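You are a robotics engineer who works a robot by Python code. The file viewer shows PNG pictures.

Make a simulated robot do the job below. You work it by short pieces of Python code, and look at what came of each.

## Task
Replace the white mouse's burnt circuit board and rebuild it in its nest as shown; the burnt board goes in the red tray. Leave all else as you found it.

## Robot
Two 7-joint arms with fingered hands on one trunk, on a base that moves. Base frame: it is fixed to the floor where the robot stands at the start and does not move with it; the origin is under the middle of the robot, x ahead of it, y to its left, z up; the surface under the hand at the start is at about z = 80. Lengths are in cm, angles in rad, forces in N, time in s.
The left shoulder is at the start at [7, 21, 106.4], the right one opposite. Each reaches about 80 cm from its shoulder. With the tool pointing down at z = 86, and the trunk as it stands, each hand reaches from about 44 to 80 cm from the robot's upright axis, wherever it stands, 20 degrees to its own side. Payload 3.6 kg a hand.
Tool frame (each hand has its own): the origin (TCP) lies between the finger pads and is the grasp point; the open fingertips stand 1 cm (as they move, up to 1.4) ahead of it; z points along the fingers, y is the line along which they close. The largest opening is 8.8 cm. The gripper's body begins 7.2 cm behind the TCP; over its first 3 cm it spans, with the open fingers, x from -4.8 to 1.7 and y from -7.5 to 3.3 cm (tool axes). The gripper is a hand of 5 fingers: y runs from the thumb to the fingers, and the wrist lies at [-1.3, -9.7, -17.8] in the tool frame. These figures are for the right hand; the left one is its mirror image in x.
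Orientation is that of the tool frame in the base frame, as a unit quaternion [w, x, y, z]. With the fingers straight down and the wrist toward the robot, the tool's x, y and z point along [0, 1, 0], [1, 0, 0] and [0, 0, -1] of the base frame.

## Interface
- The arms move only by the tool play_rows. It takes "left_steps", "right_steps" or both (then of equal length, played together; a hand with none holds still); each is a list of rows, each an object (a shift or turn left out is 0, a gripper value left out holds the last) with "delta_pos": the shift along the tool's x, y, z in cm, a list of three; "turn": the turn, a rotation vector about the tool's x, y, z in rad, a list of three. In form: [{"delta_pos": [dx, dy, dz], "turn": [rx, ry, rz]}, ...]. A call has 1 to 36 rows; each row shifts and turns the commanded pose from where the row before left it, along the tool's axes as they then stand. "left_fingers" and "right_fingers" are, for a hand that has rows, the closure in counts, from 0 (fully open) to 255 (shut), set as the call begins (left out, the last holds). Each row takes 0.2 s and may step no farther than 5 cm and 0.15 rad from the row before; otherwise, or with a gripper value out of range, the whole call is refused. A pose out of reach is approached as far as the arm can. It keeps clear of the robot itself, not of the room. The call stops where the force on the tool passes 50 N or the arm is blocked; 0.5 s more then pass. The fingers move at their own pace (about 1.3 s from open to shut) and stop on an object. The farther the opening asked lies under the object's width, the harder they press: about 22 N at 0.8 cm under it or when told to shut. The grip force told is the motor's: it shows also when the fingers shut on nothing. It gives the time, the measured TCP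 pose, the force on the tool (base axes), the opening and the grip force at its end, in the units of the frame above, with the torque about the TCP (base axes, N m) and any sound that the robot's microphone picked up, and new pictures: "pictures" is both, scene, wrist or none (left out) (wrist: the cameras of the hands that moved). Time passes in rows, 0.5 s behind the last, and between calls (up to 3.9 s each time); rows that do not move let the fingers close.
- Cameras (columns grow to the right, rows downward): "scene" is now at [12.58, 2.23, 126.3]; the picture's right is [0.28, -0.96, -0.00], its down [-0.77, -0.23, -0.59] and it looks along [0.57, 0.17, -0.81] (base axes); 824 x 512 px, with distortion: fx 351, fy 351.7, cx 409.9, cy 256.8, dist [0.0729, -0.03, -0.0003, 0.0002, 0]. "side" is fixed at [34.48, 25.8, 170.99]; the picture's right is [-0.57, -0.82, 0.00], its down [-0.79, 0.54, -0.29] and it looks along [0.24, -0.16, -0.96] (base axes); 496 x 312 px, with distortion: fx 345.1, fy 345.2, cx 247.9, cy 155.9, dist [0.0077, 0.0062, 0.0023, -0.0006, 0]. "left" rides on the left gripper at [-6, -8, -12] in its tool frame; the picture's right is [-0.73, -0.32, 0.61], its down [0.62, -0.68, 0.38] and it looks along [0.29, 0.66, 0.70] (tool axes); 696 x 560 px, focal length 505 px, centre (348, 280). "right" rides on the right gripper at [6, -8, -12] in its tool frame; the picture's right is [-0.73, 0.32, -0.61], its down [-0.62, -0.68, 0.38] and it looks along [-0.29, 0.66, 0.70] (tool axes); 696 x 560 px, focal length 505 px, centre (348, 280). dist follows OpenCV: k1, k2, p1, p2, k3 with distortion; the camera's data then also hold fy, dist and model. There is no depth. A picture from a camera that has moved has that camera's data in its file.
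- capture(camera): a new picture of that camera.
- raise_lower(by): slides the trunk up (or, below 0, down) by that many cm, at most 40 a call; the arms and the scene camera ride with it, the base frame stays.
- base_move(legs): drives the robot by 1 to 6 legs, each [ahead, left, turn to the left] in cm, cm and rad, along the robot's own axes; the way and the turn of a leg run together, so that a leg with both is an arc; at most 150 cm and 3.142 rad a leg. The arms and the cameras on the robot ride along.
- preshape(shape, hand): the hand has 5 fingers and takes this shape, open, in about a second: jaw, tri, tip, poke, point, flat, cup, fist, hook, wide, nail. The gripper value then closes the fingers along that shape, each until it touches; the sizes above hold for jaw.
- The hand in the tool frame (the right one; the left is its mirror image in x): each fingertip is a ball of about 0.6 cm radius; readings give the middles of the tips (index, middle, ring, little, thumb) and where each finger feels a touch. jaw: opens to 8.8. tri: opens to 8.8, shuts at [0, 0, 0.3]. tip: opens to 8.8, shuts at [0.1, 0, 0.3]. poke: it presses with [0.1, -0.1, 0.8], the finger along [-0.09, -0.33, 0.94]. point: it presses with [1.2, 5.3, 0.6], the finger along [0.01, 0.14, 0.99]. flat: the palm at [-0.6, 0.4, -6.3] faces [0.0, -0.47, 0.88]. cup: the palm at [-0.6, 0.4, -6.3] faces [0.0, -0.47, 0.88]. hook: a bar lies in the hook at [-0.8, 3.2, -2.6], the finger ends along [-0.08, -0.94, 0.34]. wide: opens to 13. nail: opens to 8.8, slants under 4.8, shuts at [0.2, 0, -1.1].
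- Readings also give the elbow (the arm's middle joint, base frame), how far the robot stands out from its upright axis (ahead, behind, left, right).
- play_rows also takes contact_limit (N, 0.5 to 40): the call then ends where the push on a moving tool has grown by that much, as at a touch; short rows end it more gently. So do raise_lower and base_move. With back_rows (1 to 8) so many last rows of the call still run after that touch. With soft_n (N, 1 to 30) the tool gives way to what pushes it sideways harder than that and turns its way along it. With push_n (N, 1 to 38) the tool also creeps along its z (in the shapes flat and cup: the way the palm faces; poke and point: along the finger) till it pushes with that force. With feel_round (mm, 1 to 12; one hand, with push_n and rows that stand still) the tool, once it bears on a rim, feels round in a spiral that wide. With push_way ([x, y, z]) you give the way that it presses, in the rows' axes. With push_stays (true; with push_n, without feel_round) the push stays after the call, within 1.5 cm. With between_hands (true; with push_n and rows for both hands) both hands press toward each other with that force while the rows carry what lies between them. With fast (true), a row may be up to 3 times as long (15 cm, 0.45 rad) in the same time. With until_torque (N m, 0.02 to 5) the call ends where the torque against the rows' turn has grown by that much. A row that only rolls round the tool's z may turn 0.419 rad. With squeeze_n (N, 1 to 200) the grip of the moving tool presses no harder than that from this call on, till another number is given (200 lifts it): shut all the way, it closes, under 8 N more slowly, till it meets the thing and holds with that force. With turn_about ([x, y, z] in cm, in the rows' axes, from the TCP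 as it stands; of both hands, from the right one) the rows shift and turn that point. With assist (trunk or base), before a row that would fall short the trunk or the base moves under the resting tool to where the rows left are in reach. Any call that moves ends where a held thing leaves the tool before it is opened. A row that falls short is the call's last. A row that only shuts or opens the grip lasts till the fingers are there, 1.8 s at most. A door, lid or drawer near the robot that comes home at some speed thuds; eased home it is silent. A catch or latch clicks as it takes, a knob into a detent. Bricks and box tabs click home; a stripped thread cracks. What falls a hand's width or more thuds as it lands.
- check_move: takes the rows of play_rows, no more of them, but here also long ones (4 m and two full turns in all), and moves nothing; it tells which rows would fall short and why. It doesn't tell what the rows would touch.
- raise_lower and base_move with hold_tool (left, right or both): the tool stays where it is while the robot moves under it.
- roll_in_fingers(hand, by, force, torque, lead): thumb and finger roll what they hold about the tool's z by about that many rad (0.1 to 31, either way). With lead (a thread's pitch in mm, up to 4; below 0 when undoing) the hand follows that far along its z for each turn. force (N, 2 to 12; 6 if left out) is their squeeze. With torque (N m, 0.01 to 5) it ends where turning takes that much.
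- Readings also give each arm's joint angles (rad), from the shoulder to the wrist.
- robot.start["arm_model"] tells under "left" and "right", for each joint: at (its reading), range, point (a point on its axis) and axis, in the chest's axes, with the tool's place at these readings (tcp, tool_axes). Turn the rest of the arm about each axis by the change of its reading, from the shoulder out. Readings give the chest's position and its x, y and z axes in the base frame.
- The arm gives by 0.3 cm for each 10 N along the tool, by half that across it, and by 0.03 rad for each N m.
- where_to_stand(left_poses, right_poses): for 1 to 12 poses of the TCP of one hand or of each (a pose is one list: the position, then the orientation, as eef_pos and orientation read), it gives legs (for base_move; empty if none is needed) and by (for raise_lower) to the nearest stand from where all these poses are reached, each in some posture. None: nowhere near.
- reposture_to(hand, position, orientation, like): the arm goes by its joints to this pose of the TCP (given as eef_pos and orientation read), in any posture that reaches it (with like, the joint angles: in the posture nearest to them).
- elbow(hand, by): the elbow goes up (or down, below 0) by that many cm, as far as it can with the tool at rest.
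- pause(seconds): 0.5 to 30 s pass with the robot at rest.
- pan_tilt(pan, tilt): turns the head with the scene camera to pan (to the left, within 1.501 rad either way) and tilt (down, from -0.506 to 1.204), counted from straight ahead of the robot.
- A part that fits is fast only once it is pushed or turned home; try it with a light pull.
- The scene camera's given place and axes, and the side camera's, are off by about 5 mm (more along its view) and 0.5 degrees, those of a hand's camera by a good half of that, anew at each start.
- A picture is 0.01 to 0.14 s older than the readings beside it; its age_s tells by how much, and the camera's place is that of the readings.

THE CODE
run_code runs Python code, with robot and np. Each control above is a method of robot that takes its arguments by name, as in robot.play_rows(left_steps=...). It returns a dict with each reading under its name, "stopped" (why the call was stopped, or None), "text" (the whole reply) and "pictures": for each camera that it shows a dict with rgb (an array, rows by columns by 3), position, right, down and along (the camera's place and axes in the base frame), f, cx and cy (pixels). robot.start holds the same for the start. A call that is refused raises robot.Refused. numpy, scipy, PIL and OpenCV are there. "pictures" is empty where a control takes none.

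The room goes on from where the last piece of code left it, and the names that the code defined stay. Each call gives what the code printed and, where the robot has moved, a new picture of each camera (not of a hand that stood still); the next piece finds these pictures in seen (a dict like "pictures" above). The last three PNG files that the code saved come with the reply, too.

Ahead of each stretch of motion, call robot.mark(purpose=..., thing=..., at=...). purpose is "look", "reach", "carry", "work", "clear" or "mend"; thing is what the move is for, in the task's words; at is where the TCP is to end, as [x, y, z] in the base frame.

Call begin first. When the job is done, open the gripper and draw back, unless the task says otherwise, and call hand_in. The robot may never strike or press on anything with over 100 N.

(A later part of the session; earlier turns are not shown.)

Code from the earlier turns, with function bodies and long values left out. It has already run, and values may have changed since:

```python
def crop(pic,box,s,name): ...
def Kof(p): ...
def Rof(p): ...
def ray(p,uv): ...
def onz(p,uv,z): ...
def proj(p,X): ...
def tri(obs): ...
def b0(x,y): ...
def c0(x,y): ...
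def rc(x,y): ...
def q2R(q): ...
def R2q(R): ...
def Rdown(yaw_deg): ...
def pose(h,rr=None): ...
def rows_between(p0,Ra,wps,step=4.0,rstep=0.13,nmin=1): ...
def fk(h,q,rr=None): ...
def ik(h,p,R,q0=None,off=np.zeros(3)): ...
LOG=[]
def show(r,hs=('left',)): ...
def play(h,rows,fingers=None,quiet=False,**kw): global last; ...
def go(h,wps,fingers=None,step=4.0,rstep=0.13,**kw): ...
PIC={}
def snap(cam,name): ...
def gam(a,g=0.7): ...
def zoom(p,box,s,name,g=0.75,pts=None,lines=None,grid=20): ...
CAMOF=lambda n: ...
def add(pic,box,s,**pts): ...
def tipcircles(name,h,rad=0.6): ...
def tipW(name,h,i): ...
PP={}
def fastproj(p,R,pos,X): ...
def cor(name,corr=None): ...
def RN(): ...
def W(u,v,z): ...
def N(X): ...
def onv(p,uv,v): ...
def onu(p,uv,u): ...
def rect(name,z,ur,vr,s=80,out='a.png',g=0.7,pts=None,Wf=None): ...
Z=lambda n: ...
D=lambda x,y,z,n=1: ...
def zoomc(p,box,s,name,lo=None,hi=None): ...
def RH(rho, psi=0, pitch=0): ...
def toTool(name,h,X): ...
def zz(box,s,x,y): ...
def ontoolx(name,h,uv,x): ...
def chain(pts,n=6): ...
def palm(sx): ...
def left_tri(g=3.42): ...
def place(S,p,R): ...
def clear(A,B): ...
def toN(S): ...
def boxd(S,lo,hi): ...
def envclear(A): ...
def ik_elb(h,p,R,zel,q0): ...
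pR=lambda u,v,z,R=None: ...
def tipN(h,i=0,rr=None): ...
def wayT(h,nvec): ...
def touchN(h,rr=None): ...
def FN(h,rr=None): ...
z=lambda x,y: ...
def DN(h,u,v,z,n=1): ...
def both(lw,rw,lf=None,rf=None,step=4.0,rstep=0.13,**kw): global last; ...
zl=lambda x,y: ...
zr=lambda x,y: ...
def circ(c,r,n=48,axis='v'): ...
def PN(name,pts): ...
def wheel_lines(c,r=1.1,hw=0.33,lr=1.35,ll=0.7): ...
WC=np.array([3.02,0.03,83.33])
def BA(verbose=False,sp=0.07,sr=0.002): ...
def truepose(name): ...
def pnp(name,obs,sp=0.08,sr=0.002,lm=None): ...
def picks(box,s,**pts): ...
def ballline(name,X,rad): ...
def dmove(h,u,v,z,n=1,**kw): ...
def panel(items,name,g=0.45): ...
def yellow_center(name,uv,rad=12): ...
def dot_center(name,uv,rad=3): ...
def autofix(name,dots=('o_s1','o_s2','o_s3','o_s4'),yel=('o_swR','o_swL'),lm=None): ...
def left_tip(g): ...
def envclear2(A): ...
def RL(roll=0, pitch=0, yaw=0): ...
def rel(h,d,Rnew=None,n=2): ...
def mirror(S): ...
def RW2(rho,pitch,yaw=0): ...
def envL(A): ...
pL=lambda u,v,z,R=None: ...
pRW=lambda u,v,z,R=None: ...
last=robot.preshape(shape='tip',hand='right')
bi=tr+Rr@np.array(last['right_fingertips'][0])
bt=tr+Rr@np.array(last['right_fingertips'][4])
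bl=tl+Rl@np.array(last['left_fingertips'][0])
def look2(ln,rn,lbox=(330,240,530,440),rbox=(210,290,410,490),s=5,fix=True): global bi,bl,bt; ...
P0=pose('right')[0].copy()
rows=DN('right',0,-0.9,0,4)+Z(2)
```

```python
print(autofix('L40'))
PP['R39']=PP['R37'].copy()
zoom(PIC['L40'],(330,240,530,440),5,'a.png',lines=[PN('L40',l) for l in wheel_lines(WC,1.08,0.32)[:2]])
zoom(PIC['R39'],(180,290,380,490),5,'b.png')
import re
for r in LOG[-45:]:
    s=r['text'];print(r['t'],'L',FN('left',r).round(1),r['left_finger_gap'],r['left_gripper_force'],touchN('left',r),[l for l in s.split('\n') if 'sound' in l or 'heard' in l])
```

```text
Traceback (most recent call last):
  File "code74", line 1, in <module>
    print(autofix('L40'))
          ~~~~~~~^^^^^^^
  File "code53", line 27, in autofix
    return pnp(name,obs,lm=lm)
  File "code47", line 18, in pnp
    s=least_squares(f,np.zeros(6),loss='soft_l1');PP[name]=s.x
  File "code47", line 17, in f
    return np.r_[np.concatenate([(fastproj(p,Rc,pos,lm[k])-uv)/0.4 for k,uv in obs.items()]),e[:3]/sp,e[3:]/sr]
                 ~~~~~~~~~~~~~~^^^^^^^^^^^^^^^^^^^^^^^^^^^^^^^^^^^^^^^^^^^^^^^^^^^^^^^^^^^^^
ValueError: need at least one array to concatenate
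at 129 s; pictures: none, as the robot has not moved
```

```python
PP['L40']=PP['L39'].copy()
PP['R39']=PP['R37'].copy()
zoom(PIC['L40'],(330,240,530,440),5,'a.png',lines=[PN('L40',l) for l in wheel_lines(WC,1.08,0.32)[:2]])
zoom(PIC['R39'],(180,290,380,490),5,'b.png')
for r in LOG[-45:]:
    s=r['text'];print(r['t'],'L',FN('left',r).round(1),r['left_finger_gap'],r['left_gripper_force'],touchN('left',r),[l for l in s.split('\n') if 'sound' in l or 'heard' in l])
```

```text
46.4 L [ 0.2 -0.3 -0.3] 6.82 0.0 [] []
47.6 L [0.  0.3 0.5] 5.51 7.7 [(0, [-1.18, -2.99, 83.74], [0.13, 0.43, -0.12]), (1, [0.24, -3.06, 83.71], [0.07, 0.35, -0.19]), (4, [-0.54, 3.16, 83.66], [-0.0, -0.4, -0.25])] []
49.1 L [-0.3 -0.4 -1.4] 5.48 8.3 [(0, [-1.24, -2.89, 84.11], [-0.06, 0.35, -0.11]), (1, [0.3, -2.87, 84.06], [0.03, 0.38, -0.04]), (4, [-0.39, 3.35, 84.17], [0.03, -0.27, -0.13])] []
50.1 L [ 0.3 -0.6  1.8] 5.48 7.8 [(0, [-1.15, -2.83, 83.68], [0.0, 0.35, -0.16]), (1, [0.34, -2.69, 83.68], [0.03, 0.5, -0.04]), (4, [-0.35, 3.33, 83.78], [0.03, -0.35, -0.14])] []
52.4 L [ 0.7 -1.6  1.1] 5.52 7.9 [(0, [-1.19, -2.87, 83.7], [-0.04, 0.3, -0.17]), (1, [0.32, -2.68, 83.67], [0.02, 0.5, -0.08]), (4, [-0.35, 3.27, 83.83], [0.02, -0.41, -0.1])] []
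54.7 L [-0.2  0.7  2.8] 5.6 8.1 [(0, [-1.2, -2.95, 83.85], [0.0, 0.35, -0.11]), (1, [0.4, -2.9, 83.96], [0.01, 0.3, -0.07]), (4, [-0.47, 3.16, 83.93], [-0.02, -0.47, -0.01])] []
57.3 L [-1.5  2.   3.6] 5.62 8.1 [(0, [-1.15, -2.75, 83.98], [0.06, 0.48, -0.08]), (1, [0.24, -2.74, 83.9], [-0.05, 0.45, -0.15]), (4, [-0.35, 3.36, 83.9], [0.04, -0.42, -0.06])] ['heard: pop']
60.4 L [-0.3 -0.5  0.7] 5.18 4.7 [(0, [-0.93, -2.77, 84.68], [0.15, 0.45, -0.14]), (1, [0.46, -2.66, 84.71], [-0.16, 0.44, -0.12]), (4, [-0.34, 2.89, 84.69], [-0.22, -0.4, -0.14])] []
62.1 L [ 0.2 -0.3  0.4] 7.2 0.0 [] []
63.6 L [-0.5  0.2 -0.7] 7.2 0.1 [] []
64.8 L [-0.  -0.1 -0.2] 6.14 7.3 [(0, [-1.22, -3.07, 83.21], [-0.03, 0.49, -0.23]), (1, [0.3, -3.12, 83.21], [0.04, 0.36, -0.08]), (4, [-0.48, 3.18, 83.29], [-0.03, -0.52, -0.07])] []
66.6 L [ 0.  -0.1  0. ] 5.94 6.9 [(0, [-1.25, -3.05, 85.77], [-0.02, 0.39, -0.29]), (1, [0.16, -3.08, 85.89], [-0.06, 0.28, -0.02]), (4, [-0.52, 3.34, 85.96], [-0.09, -0.35, -0.03])] []
68.8 L [ 0.  -1.1 -0.9] 5.94 6.5 [(0, [-0.88, 10.32, 81.5], [0.11, 0.47, -0.21]), (1, [0.43, 10.29, 81.54], [-0.03, 0.37, -0.02]), (4, [-0.26, 16.56, 81.62], [-0.08, -0.42, -0.02])] []
70.6 L [-0.8  0.   1.2] 6.14 6.4 [(0, [-1.01, 10.1, 80.63], [0.07, 0.43, -0.24]), (1, [0.34, 10.14, 80.77], [-0.03, 0.39, 0.05]), (4, [-0.37, 16.38, 80.76], [-0.06, -0.58, -0.11])] []
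72.0 L [-0.  -0.1  0.6] 7.63 0.2 [] []
74.3 L [ 0.4  0.2 -0.5] 7.63 0.1 [] []
81.1 L [-0.1  0.6  0.7] 3.12 0.0 [] []
82.4 L [-0.3 -0.2 -0.1] 3.12 0.1 [] []
83.6 L [ 0.4 -0.1  0.7] 1.48 5.3 [(0, [4.12, 0.23, 83.79], [-0.26, 0.05, -0.07]), (4, [1.99, 0.23, 83.85], [0.43, 0.01, -0.23])] []
85.6 L [1.3 4.9 2.2] 1.64 5.1 [(0, [3.88, -0.44, 83.79], [-0.42, -0.04, 0.02]), (4, [1.83, -0.26, 83.83], [0.45, 0.02, -0.18])] []
88.1 L [0.2 0.6 0.1] 2.55 0.0 [] []
89.2 L [0.  0.3 0. ] 2.55 0.1 [] []
90.7 L [0.7 0.2 2.2] 1.45 20.3 [(0, [4.27, 0.16, 83.57], [-0.28, -0.01, 0.05]), (4, [2.08, 0.21, 83.59], [0.5, 0.02, -0.16])] []
92.6 L [0.2 7.3 3.7] 1.41 19.8 [(0, [4.21, -0.13, 83.49], [-0.32, 0.02, 0.03]), (4, [2.03, -0.05, 83.63], [0.39, 0.01, 0.02])] []
94.2 L [1.5 2.8 3.4] 1.41 19.8 [(0, [4.19, 0.09, 83.58], [-0.33, 0.03, 0.06]), (4, [2.08, 0.06, 83.62], [0.43, -0.02, -0.19])] []
96.7 L [ 2.9 12.9  5.4] 1.4 20.1 [(0, [4.09, -0.11, 83.44], [-0.31, 0.05, 0.01]), (4, [1.89, 0.01, 83.64], [0.3, -0.05, 0.01])] []
98.2 L [1.4 4.  0.9] 1.41 19.9 [(0, [4.16, 0.01, 83.44], [-0.31, 0.02, 0.06]), (4, [1.99, 0.06, 83.47], [0.36, 0.05, -0.18])] []
100.7 L [0.3 0.4 0. ] 2.69 0.1 [] []
101.6 L [-0.2  0.4 -0.4] 2.69 0.1 [] []
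102.2 L [0.6 0.  0.1] 2.69 0.1 [] []
103.8 L [0.1 0.5 0.9] 1.72 19.8 [(0, [4.18, 0.46, 83.6], [-0.31, 0.03, 0.05]), (4, [1.08, 0.5, 82.95], [-0.31, -0.06, -0.65])] []
105.0 L [0.  0.2 0.8] 2.56 0.1 [(4, [0.62, 0.34, 82.84], [-0.39, -0.19, -0.51])] []
106.4 L [-0.   0.4 -0.2] 2.59 0.1 [] []
107.0 L [0.2 0.1 0.1] 2.51 0.1 [] []
108.2 L [0.  0.2 1.3] 1.55 19.9 [(0, [4.16, 0.21, 83.59], [-0.34, -0.02, -0.01]), (4, [2.05, 0.3, 83.84], [0.24, 0.03, -0.34])] []
110.4 L [-1.1  9.5  7.1] 1.55 20.2 [(0, [4.23, 0.04, 83.45], [-0.3, 0.02, -0.01]), (4, [2.12, 0.33, 83.76], [0.22, 0.01, -0.17])] []
112.2 L [-2.  13.5  9.3] 1.5 19.6 [(0, [4.2, -0.45, 83.66], [-0.34, -0.06, -0.1]), (4, [2.15, -0.17, 84.09], [0.24, 0.0, -0.08])] []
113.4 L [-0.9  2.   5.4] 1.54 19.4 [(0, [4.09, 0.16, 83.5], [-0.23, -0.08, -0.05]), (4, [2.11, -0.07, 83.94], [0.32, -0.02, -0.02])] []
116.0 L [-0.   0.   0.3] 2.57 0.1 [] []
118.3 L [-0.5 -0.7 -0.2] 2.58 0.1 [] []
123.2 L [-0.7  0.5 -0.6] 0.0 0.1 [] []
124.8 L [ 1.7  0.8 14.5] 0.0 0.1 [(0, [2.72, 1.51, 82.5], [0.18, -0.12, -0.81])] []
126.3 L [2.3 0.7 8.5] 0.0 0.0 [(0, [2.21, 1.77, 82.57], [0.1, -0.0, -0.68])] []
127.5 L [ 2.  -1.  12.2] 0.0 0.0 [(0, [1.92, 1.88, 82.59], [0.02, -0.05, -0.71])] []
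129.3 L [ 0.9 -0.  11.9] 0.0 0.0 [(0, [2.01, 2.01, 82.49], [0.21, 0.16, -0.79])] []
at 129 s; pictures: a.png, b.png
```

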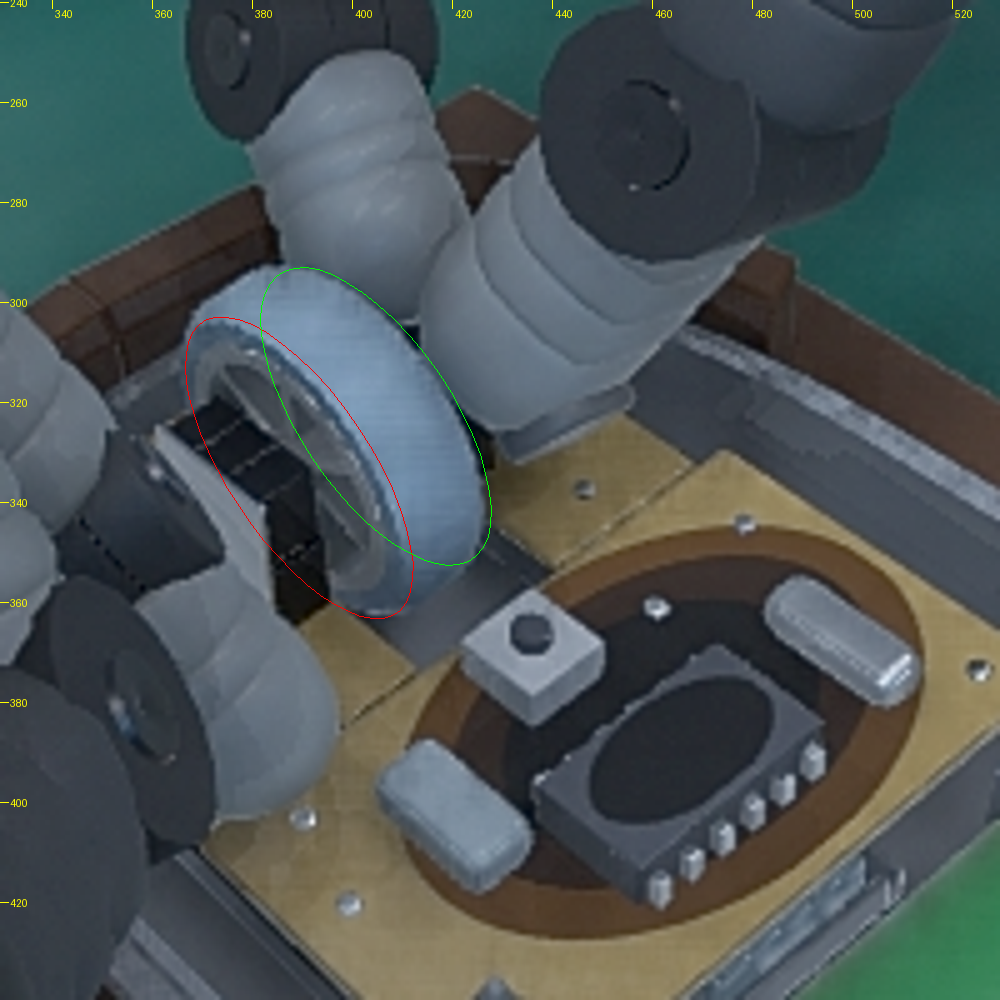

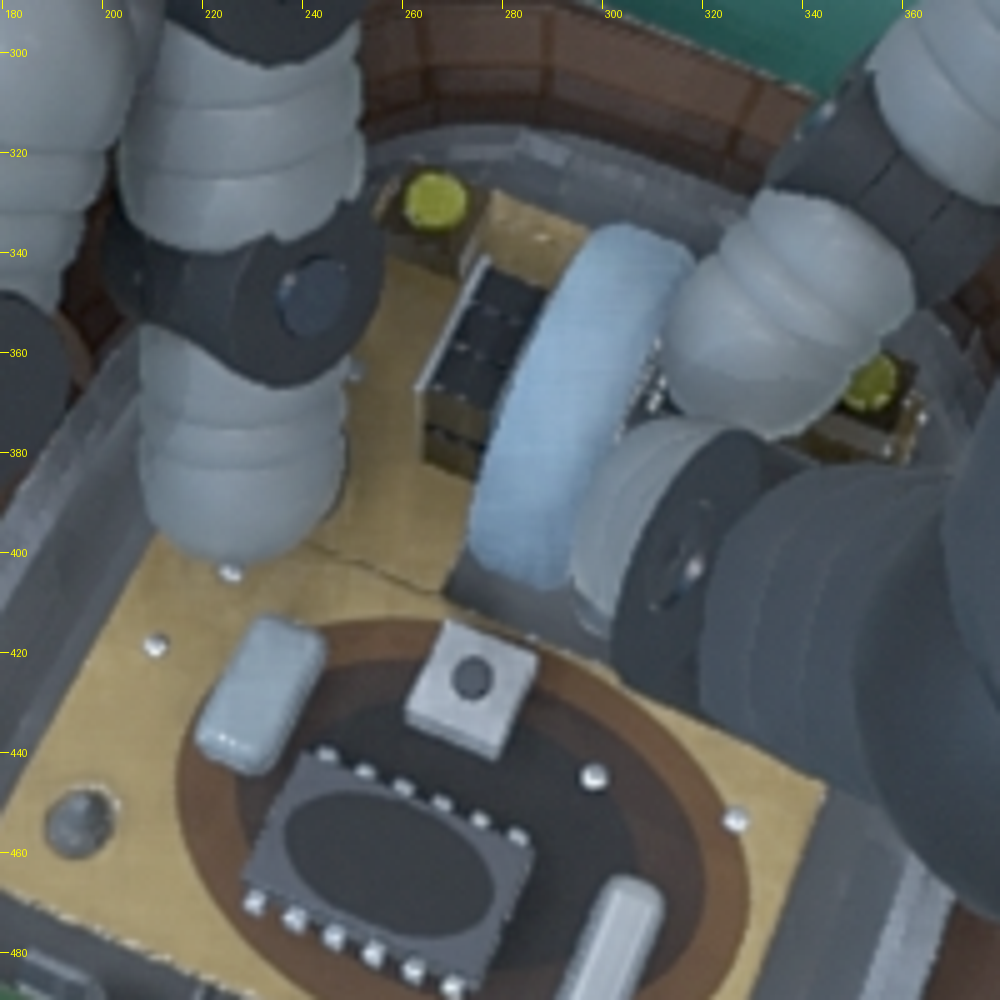

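```python
robot.mark(purpose="mend",thing="scroll wheel",at=[float(x) for x in P0+RN()@np.array([0,0.43,-0.15])])
rows=DN('right',0,0,0.6,3)+DN('right',0,1.33,-0.1,3)+DN('right',0,0,-0.65,2)
play('right',rows,fingers=176)
print(FN('right').round(1),touchN('right'),tipN('right',0).round(2),tipN('right',4).round(2),(RN().T@(pose('right')[0]-P0)).round(2))
print(last['left_fingertips'][0],FN('left').round(1),N(pose('left')[0]).round(2))
snap('left','L41');snap('right','R40')
zoom(PIC['L41'],(330,240,530,440),5,'a.png');zoom(PIC['R40'],(220,260,420,460),5,'b.png')
```

```text
right pos [47.51, 7.84, 83.79] yaw -10.9 z [-0.033, 0.483, -0.875] F [0.0, 0.0, -0.4] T [-0.03, -0.03, -0.03] gap 2.77 grip 0.0 tip
   tips [[-0.07, 2.02, 0.38], [-0.69, -0.3, -4.04], [-2.1, -0.59, -4.54], [-3.11, -0.66, -5.32], [-0.02, -2.13, 0.16]] q [1.527, 0.356, -1.724, 1.962, -2.332, 1.208, -0.967]
   t 131.5 stopped None | left_still pressing with: 12 | left_touch: [[0.1, -0.87, 0.41], -, -, -, -] | right joints allow a turn about the tool's z of: [2.269, -2.967]
[ 0.   0.  -0.4] [] [ 4.86  0.77 83.14] [ 0.78  0.71 83.94] [-0.08  0.48 -0.15]
[-0.28, -0.83, -0.18] [-0.1 -0.4 11.7] [ 2.75  1.87 82.91]
at 132 s; pictures: scene, right, side, a.png, b.png
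```

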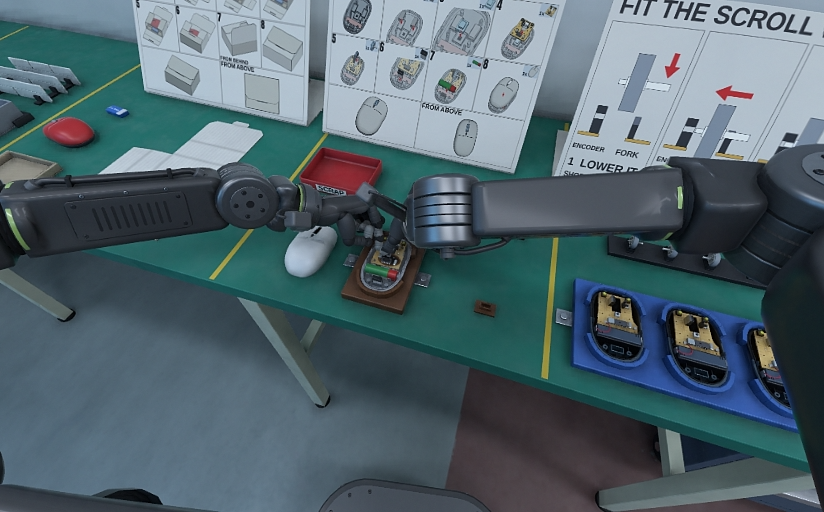

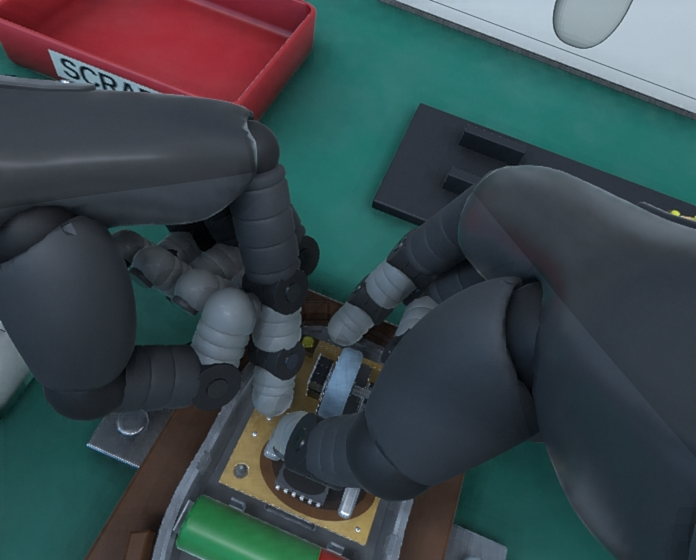

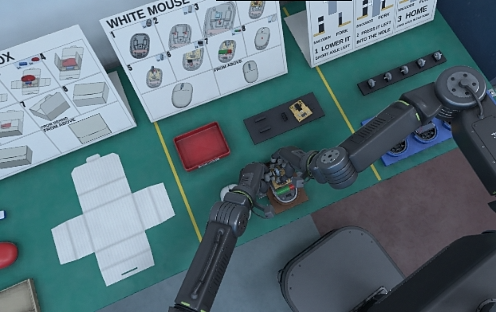

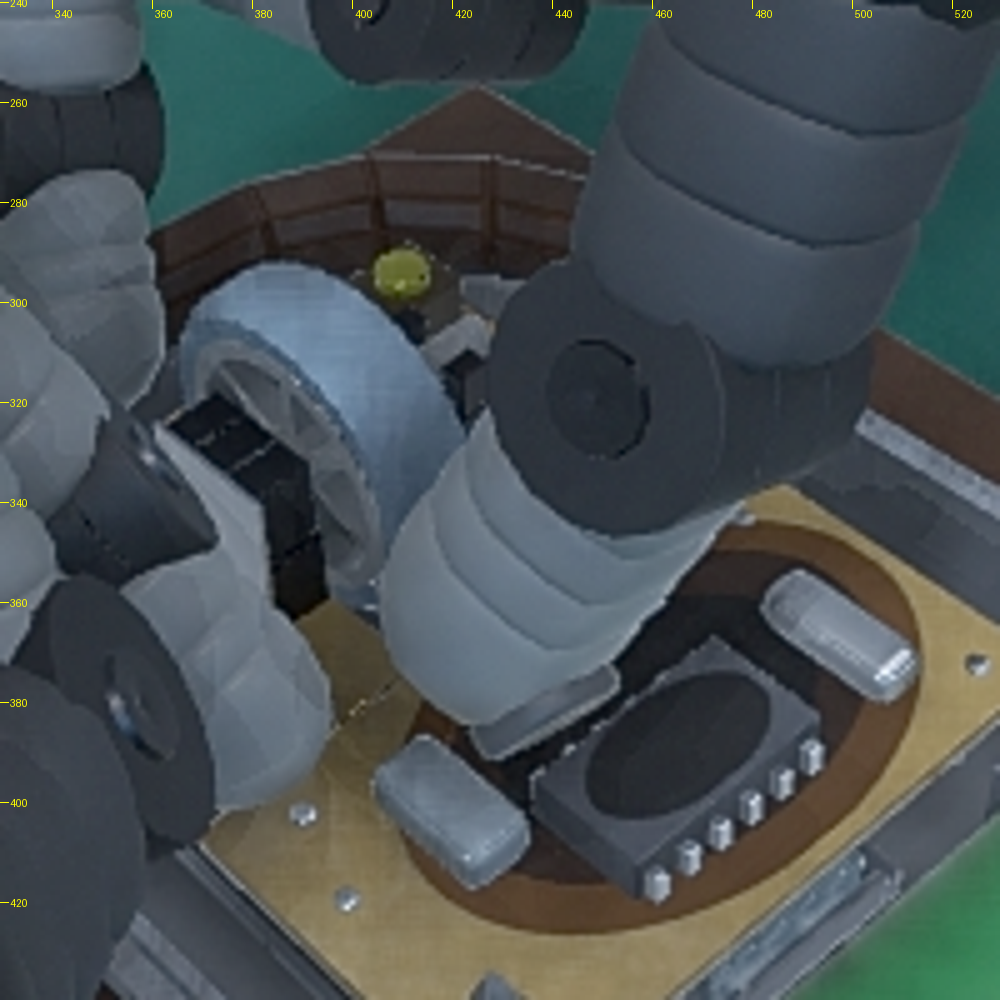

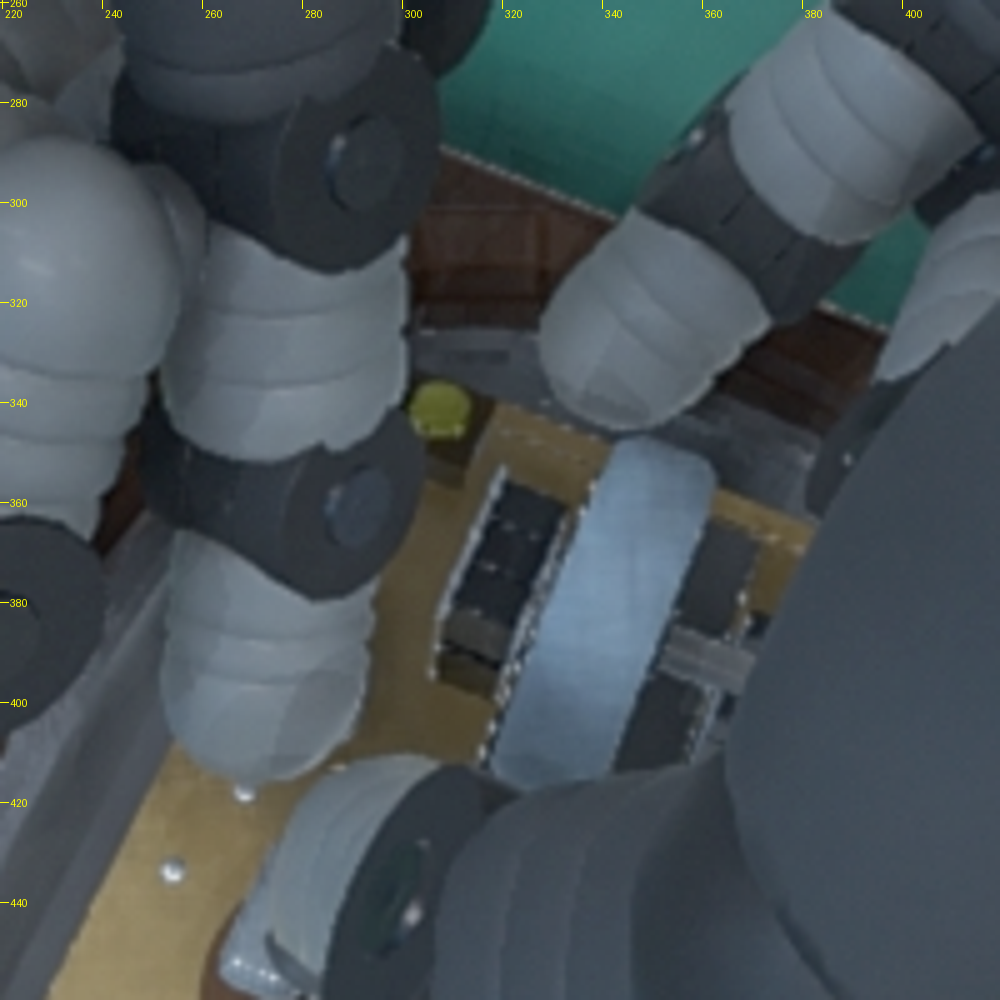

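```python
P1=pose('right')[0].copy()
robot.mark(purpose="work",thing="hook the scroll wheel's rim",at=[float(x) for x in P1])
play('right',DN('right',0.06,0,0,1)+Z(3),fingers=218,squeeze_n=30)
def st():
    print('R',FN('right').round(1),touchN('right'),tipN('right',0).round(2),tipN('right',4).round(2),(RN().T@(pose('right')[0]-P1)).round(2))
    print('L',last['left_fingertips'][0],FN('left').round(1),N(pose('left')[0]).round(2))
st()
snap('left','L42');snap('right','R41')
zoom(PIC['L42'],(330,240,530,440),5,'a.png');zoom(PIC['R41'],(220,260,420,460),5,'b.png')
```

```text
right pos [47.71, 7.91, 83.91] yaw -10.9 z [-0.031, 0.483, -0.875] F [1.1, 3.4, 0.6] T [0.03, 0.0, 0.01] gap 1.69 grip 8.2 tip
   tips [[0.13, 1.13, 0.27], [-0.72, -0.38, -4.52], [-2.1, -0.51, -5.18], [-3.03, -0.59, -5.66], [0.26, -1.2, 0.23]] q [1.527, 0.356, -1.724, 1.958, -2.334, 1.204, -0.97]
   t 133.3 stopped None | left_mean force: [-0.5, -2.26, 12.73] | left_still pressing with: 12 | left_touch: [[-0.06, -0.84, 0.39], -, -, -, -] | right_mean force: [2.26, 3.21, 0.05] | right_touch: [[-0.11, 1.17, -0.13], -, -, -, [0.0, -1.14, 0.16]] | right joints allow a turn about the tool's z of: [2.269, -2.967]
R [1.6 3.6 0. ] [(0, [4.26, 0.61, 83.81], [0.07, -0.4, 0.23]), (4, [1.94, 0.84, 83.93], [0.05, -0.26, -0.07])] [ 4.19  1.01 83.58] [ 1.89  1.1  83.99] [0.18 0.11 0.12]
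L [-0.31, -0.74, -0.14] [-0.1 -2.3 12.7] [ 2.73  1.86 82.93]
at 133 s; pictures: scene, right, side, a.png, b.png
```

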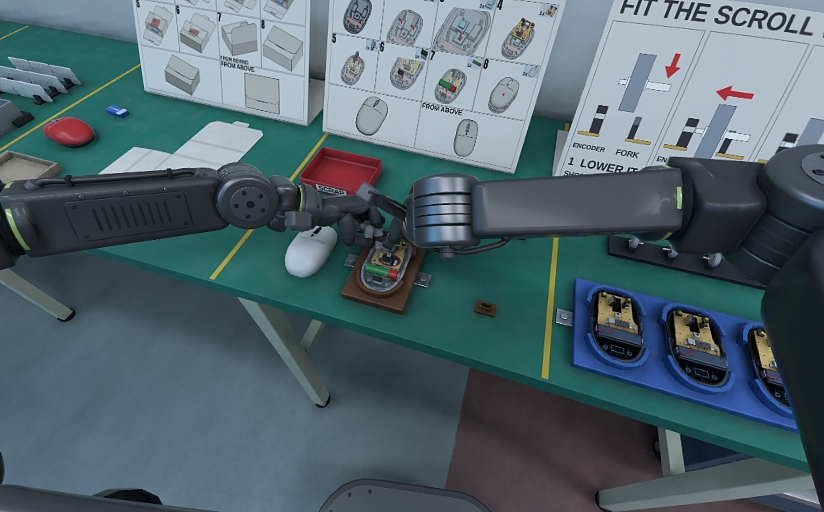

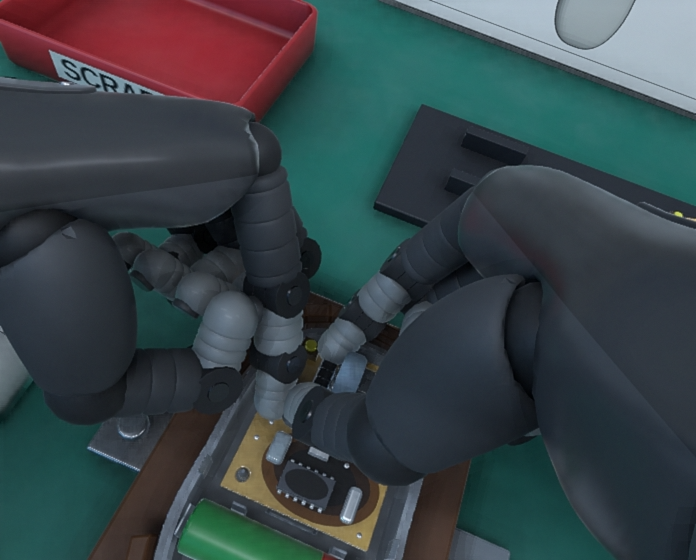

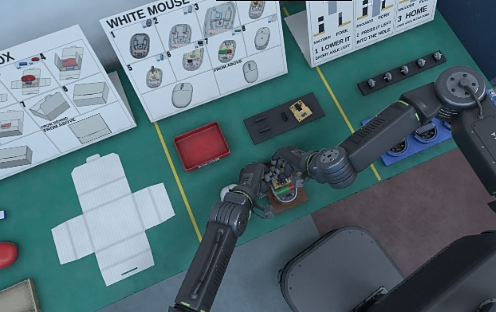

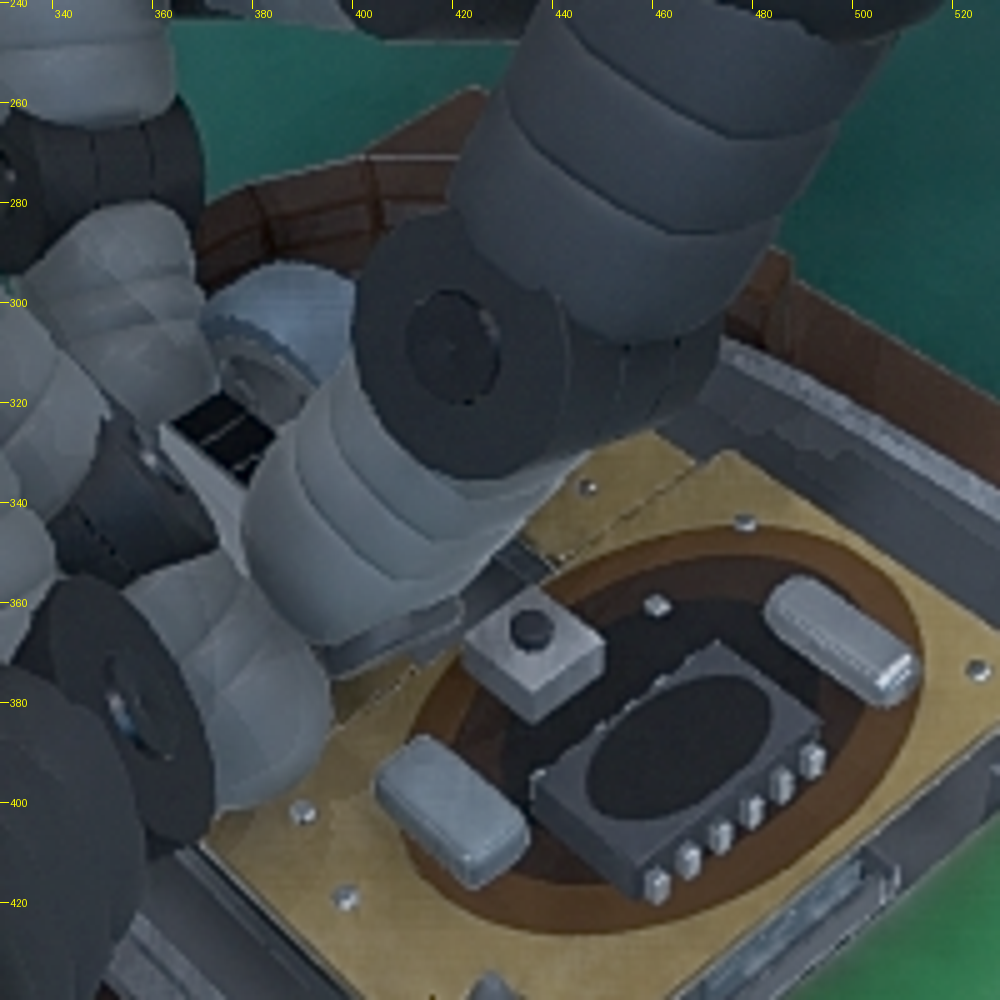

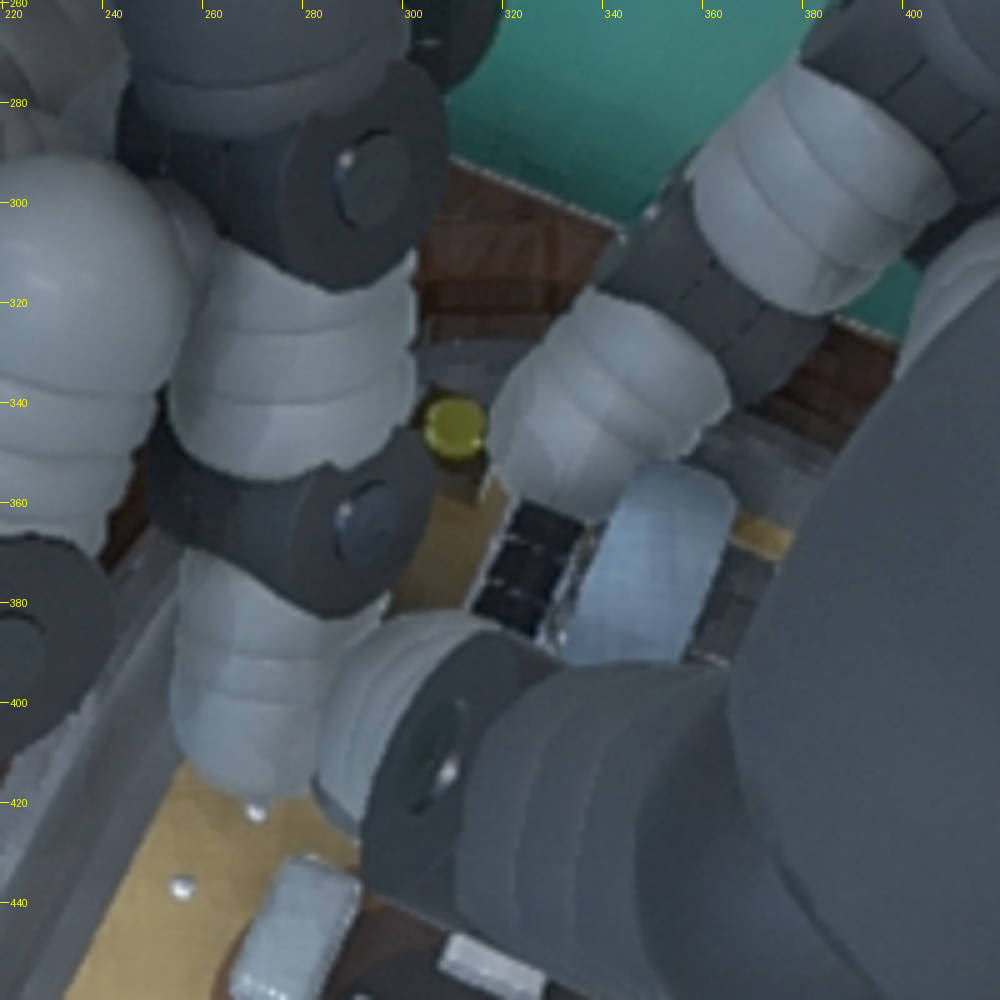

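```python
robot.mark(purpose="work",thing="pull the scroll wheel out of the encoder",at=[float(x) for x in P1+RN()@np.array([0,-0.6,0])])
play('right',DN('right',-0.05,-0.8,-0.1,4)+Z(2))
st()
snap('left','L43');snap('right','R42')
zoom(PIC['L43'],(330,240,530,440),5,'a.png');zoom(PIC['R42'],(220,260,420,460),5,'b.png')
```

```text
right pos [47.51, 7.57, 83.95] yaw -10.6 z [-0.034, 0.488, -0.872] F [4.5, 16.4, 3.2] T [0.02, -0.04, 0.11] gap 1.23 grip 0.2 tip
   tips [[0.19, 1.09, 0.25], [-0.66, -0.42, -4.22], [-2.08, -0.49, -4.72], [-3.08, -0.66, -5.41], [0.38, -1.11, 0.17]] q [1.525, 0.375, -1.724, 1.977, -2.339, 1.196, -0.972]
   t 135.1 stopped None | left_mean force: [-2.09, -3.19, 12.53] | left_still pressing with: 12 | left_touch: [[0.14, -0.69, 0.48], -, -, -, -] | right_mean force: [4.87, 16.13, 4.31] | right_touch: [[-0.11, 1.18, 0.08], -, -, -, [0.02, -0.94, 0.13]] | right joints allow a turn about the tool's z of: [2.443, -2.967]
R [ 1.7 16.8  4.3] [(0, [4.11, 0.34, 83.66], [0.09, -0.34, -0.01]), (4, [2.01, 0.46, 83.98], [0.15, -0.34, -0.16])] [ 4.02  0.68 83.67] [ 1.86  0.8  84.14] [ 0.05 -0.27  0.16]
L [-0.26, -0.59, -0.15] [-1.4 -3.5 12.5] [ 2.69  2.06 83.12]
at 135 s; pictures: scene, right, side, a.png, b.png
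```

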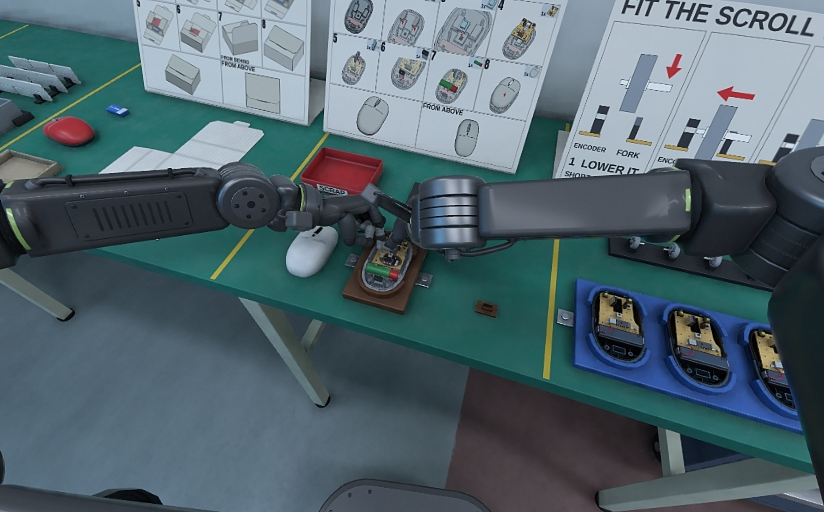

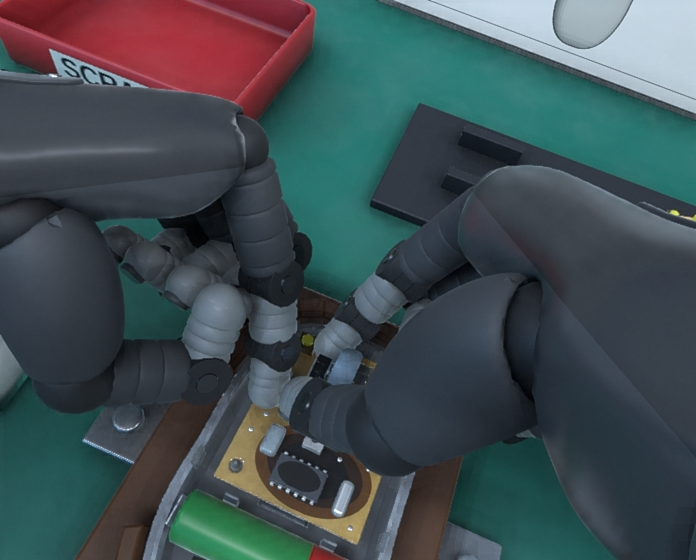

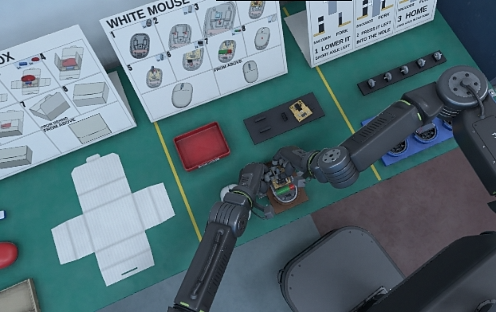

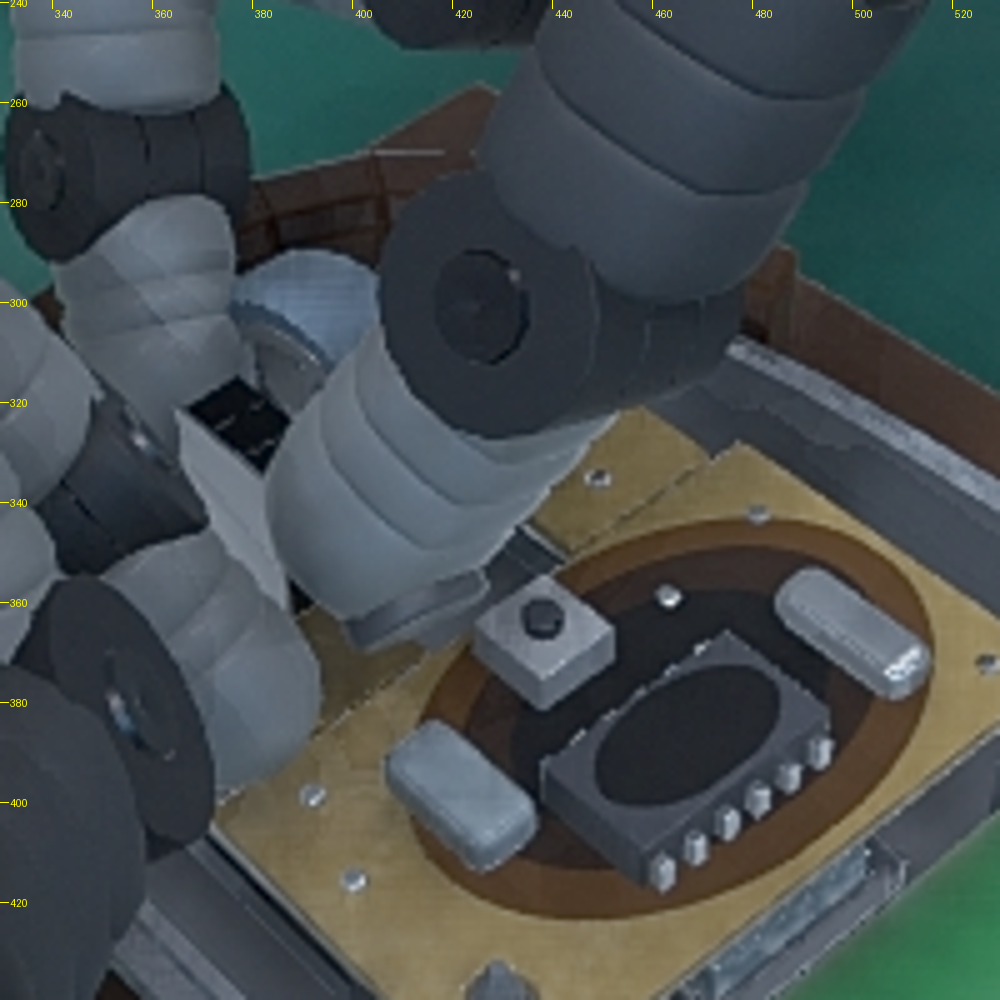

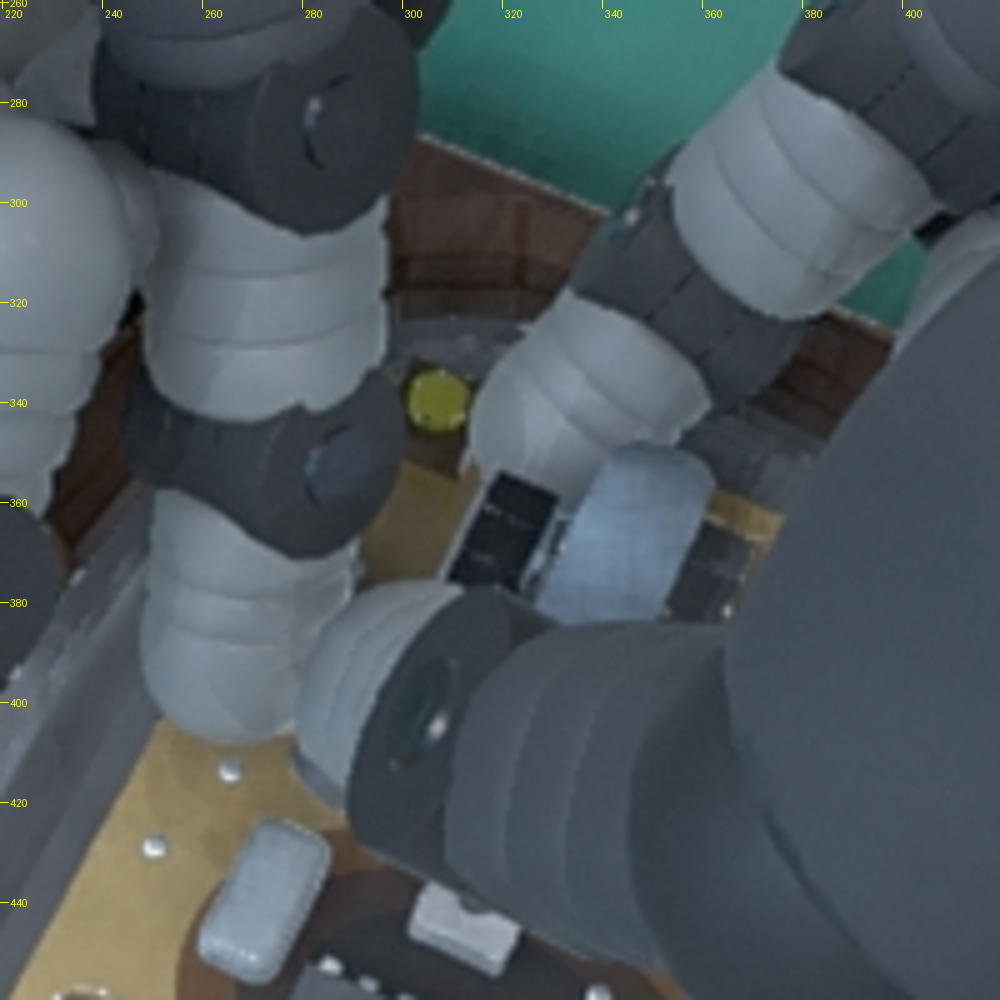

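```python
play('right',DN('right',-0.03,-0.42,-0.03,3)+Z(2))
st()
snap('left','L44');snap('right','R43')
zoom(PIC['L44'],(330,240,530,440),5,'a.png');zoom(PIC['R43'],(220,260,420,460),5,'b.png')
```

```text
right pos [47.5, 7.44, 83.89] yaw -10.1 z [-0.036, 0.488, -0.872] F [6.7, 20.6, 4.8] T [0.04, -0.05, 0.29] gap 1.0 grip 1.2 tip
   tips [[0.33, 1.34, 0.54], [-0.72, -0.35, -4.11], [-2.1, -0.65, -4.8], [-3.07, -0.53, -5.3], [0.08, -1.39, 0.19]] q [1.525, 0.391, -1.726, 1.997, -2.346, 1.192, -0.97]
   t 136.6 stopped None | left_mean force: [1.57, 2.02, 8.05] | left_still pressing with: 12 | left_touch: [[-0.16, -0.82, 0.38], -, -, -, -] | right_mean force: [6.05, 20.18, 5.68] | right_touch: [[0.21, 1.29, 0.11], -, -, -, [0.02, -0.73, 0.28]] | right joints allow a turn about the tool's z of: [4.887, -2.967]
R [ 2.1 21.   5.7] [(0, [4.25, 0.52, 83.71], [-0.0, -0.31, 0.33]), (4, [2.22, 0.4, 83.76], [0.64, -0.0, -0.2])] [ 4.25  0.83 83.39] [ 1.58  0.4  83.95] [ 0.07 -0.39  0.1 ]
L [-0.39, -0.81, -0.24] [1.2 2.3 8. ] [ 2.79  2.22 82.8 ]
at 137 s; pictures: scene, side, a.png, b.png
```

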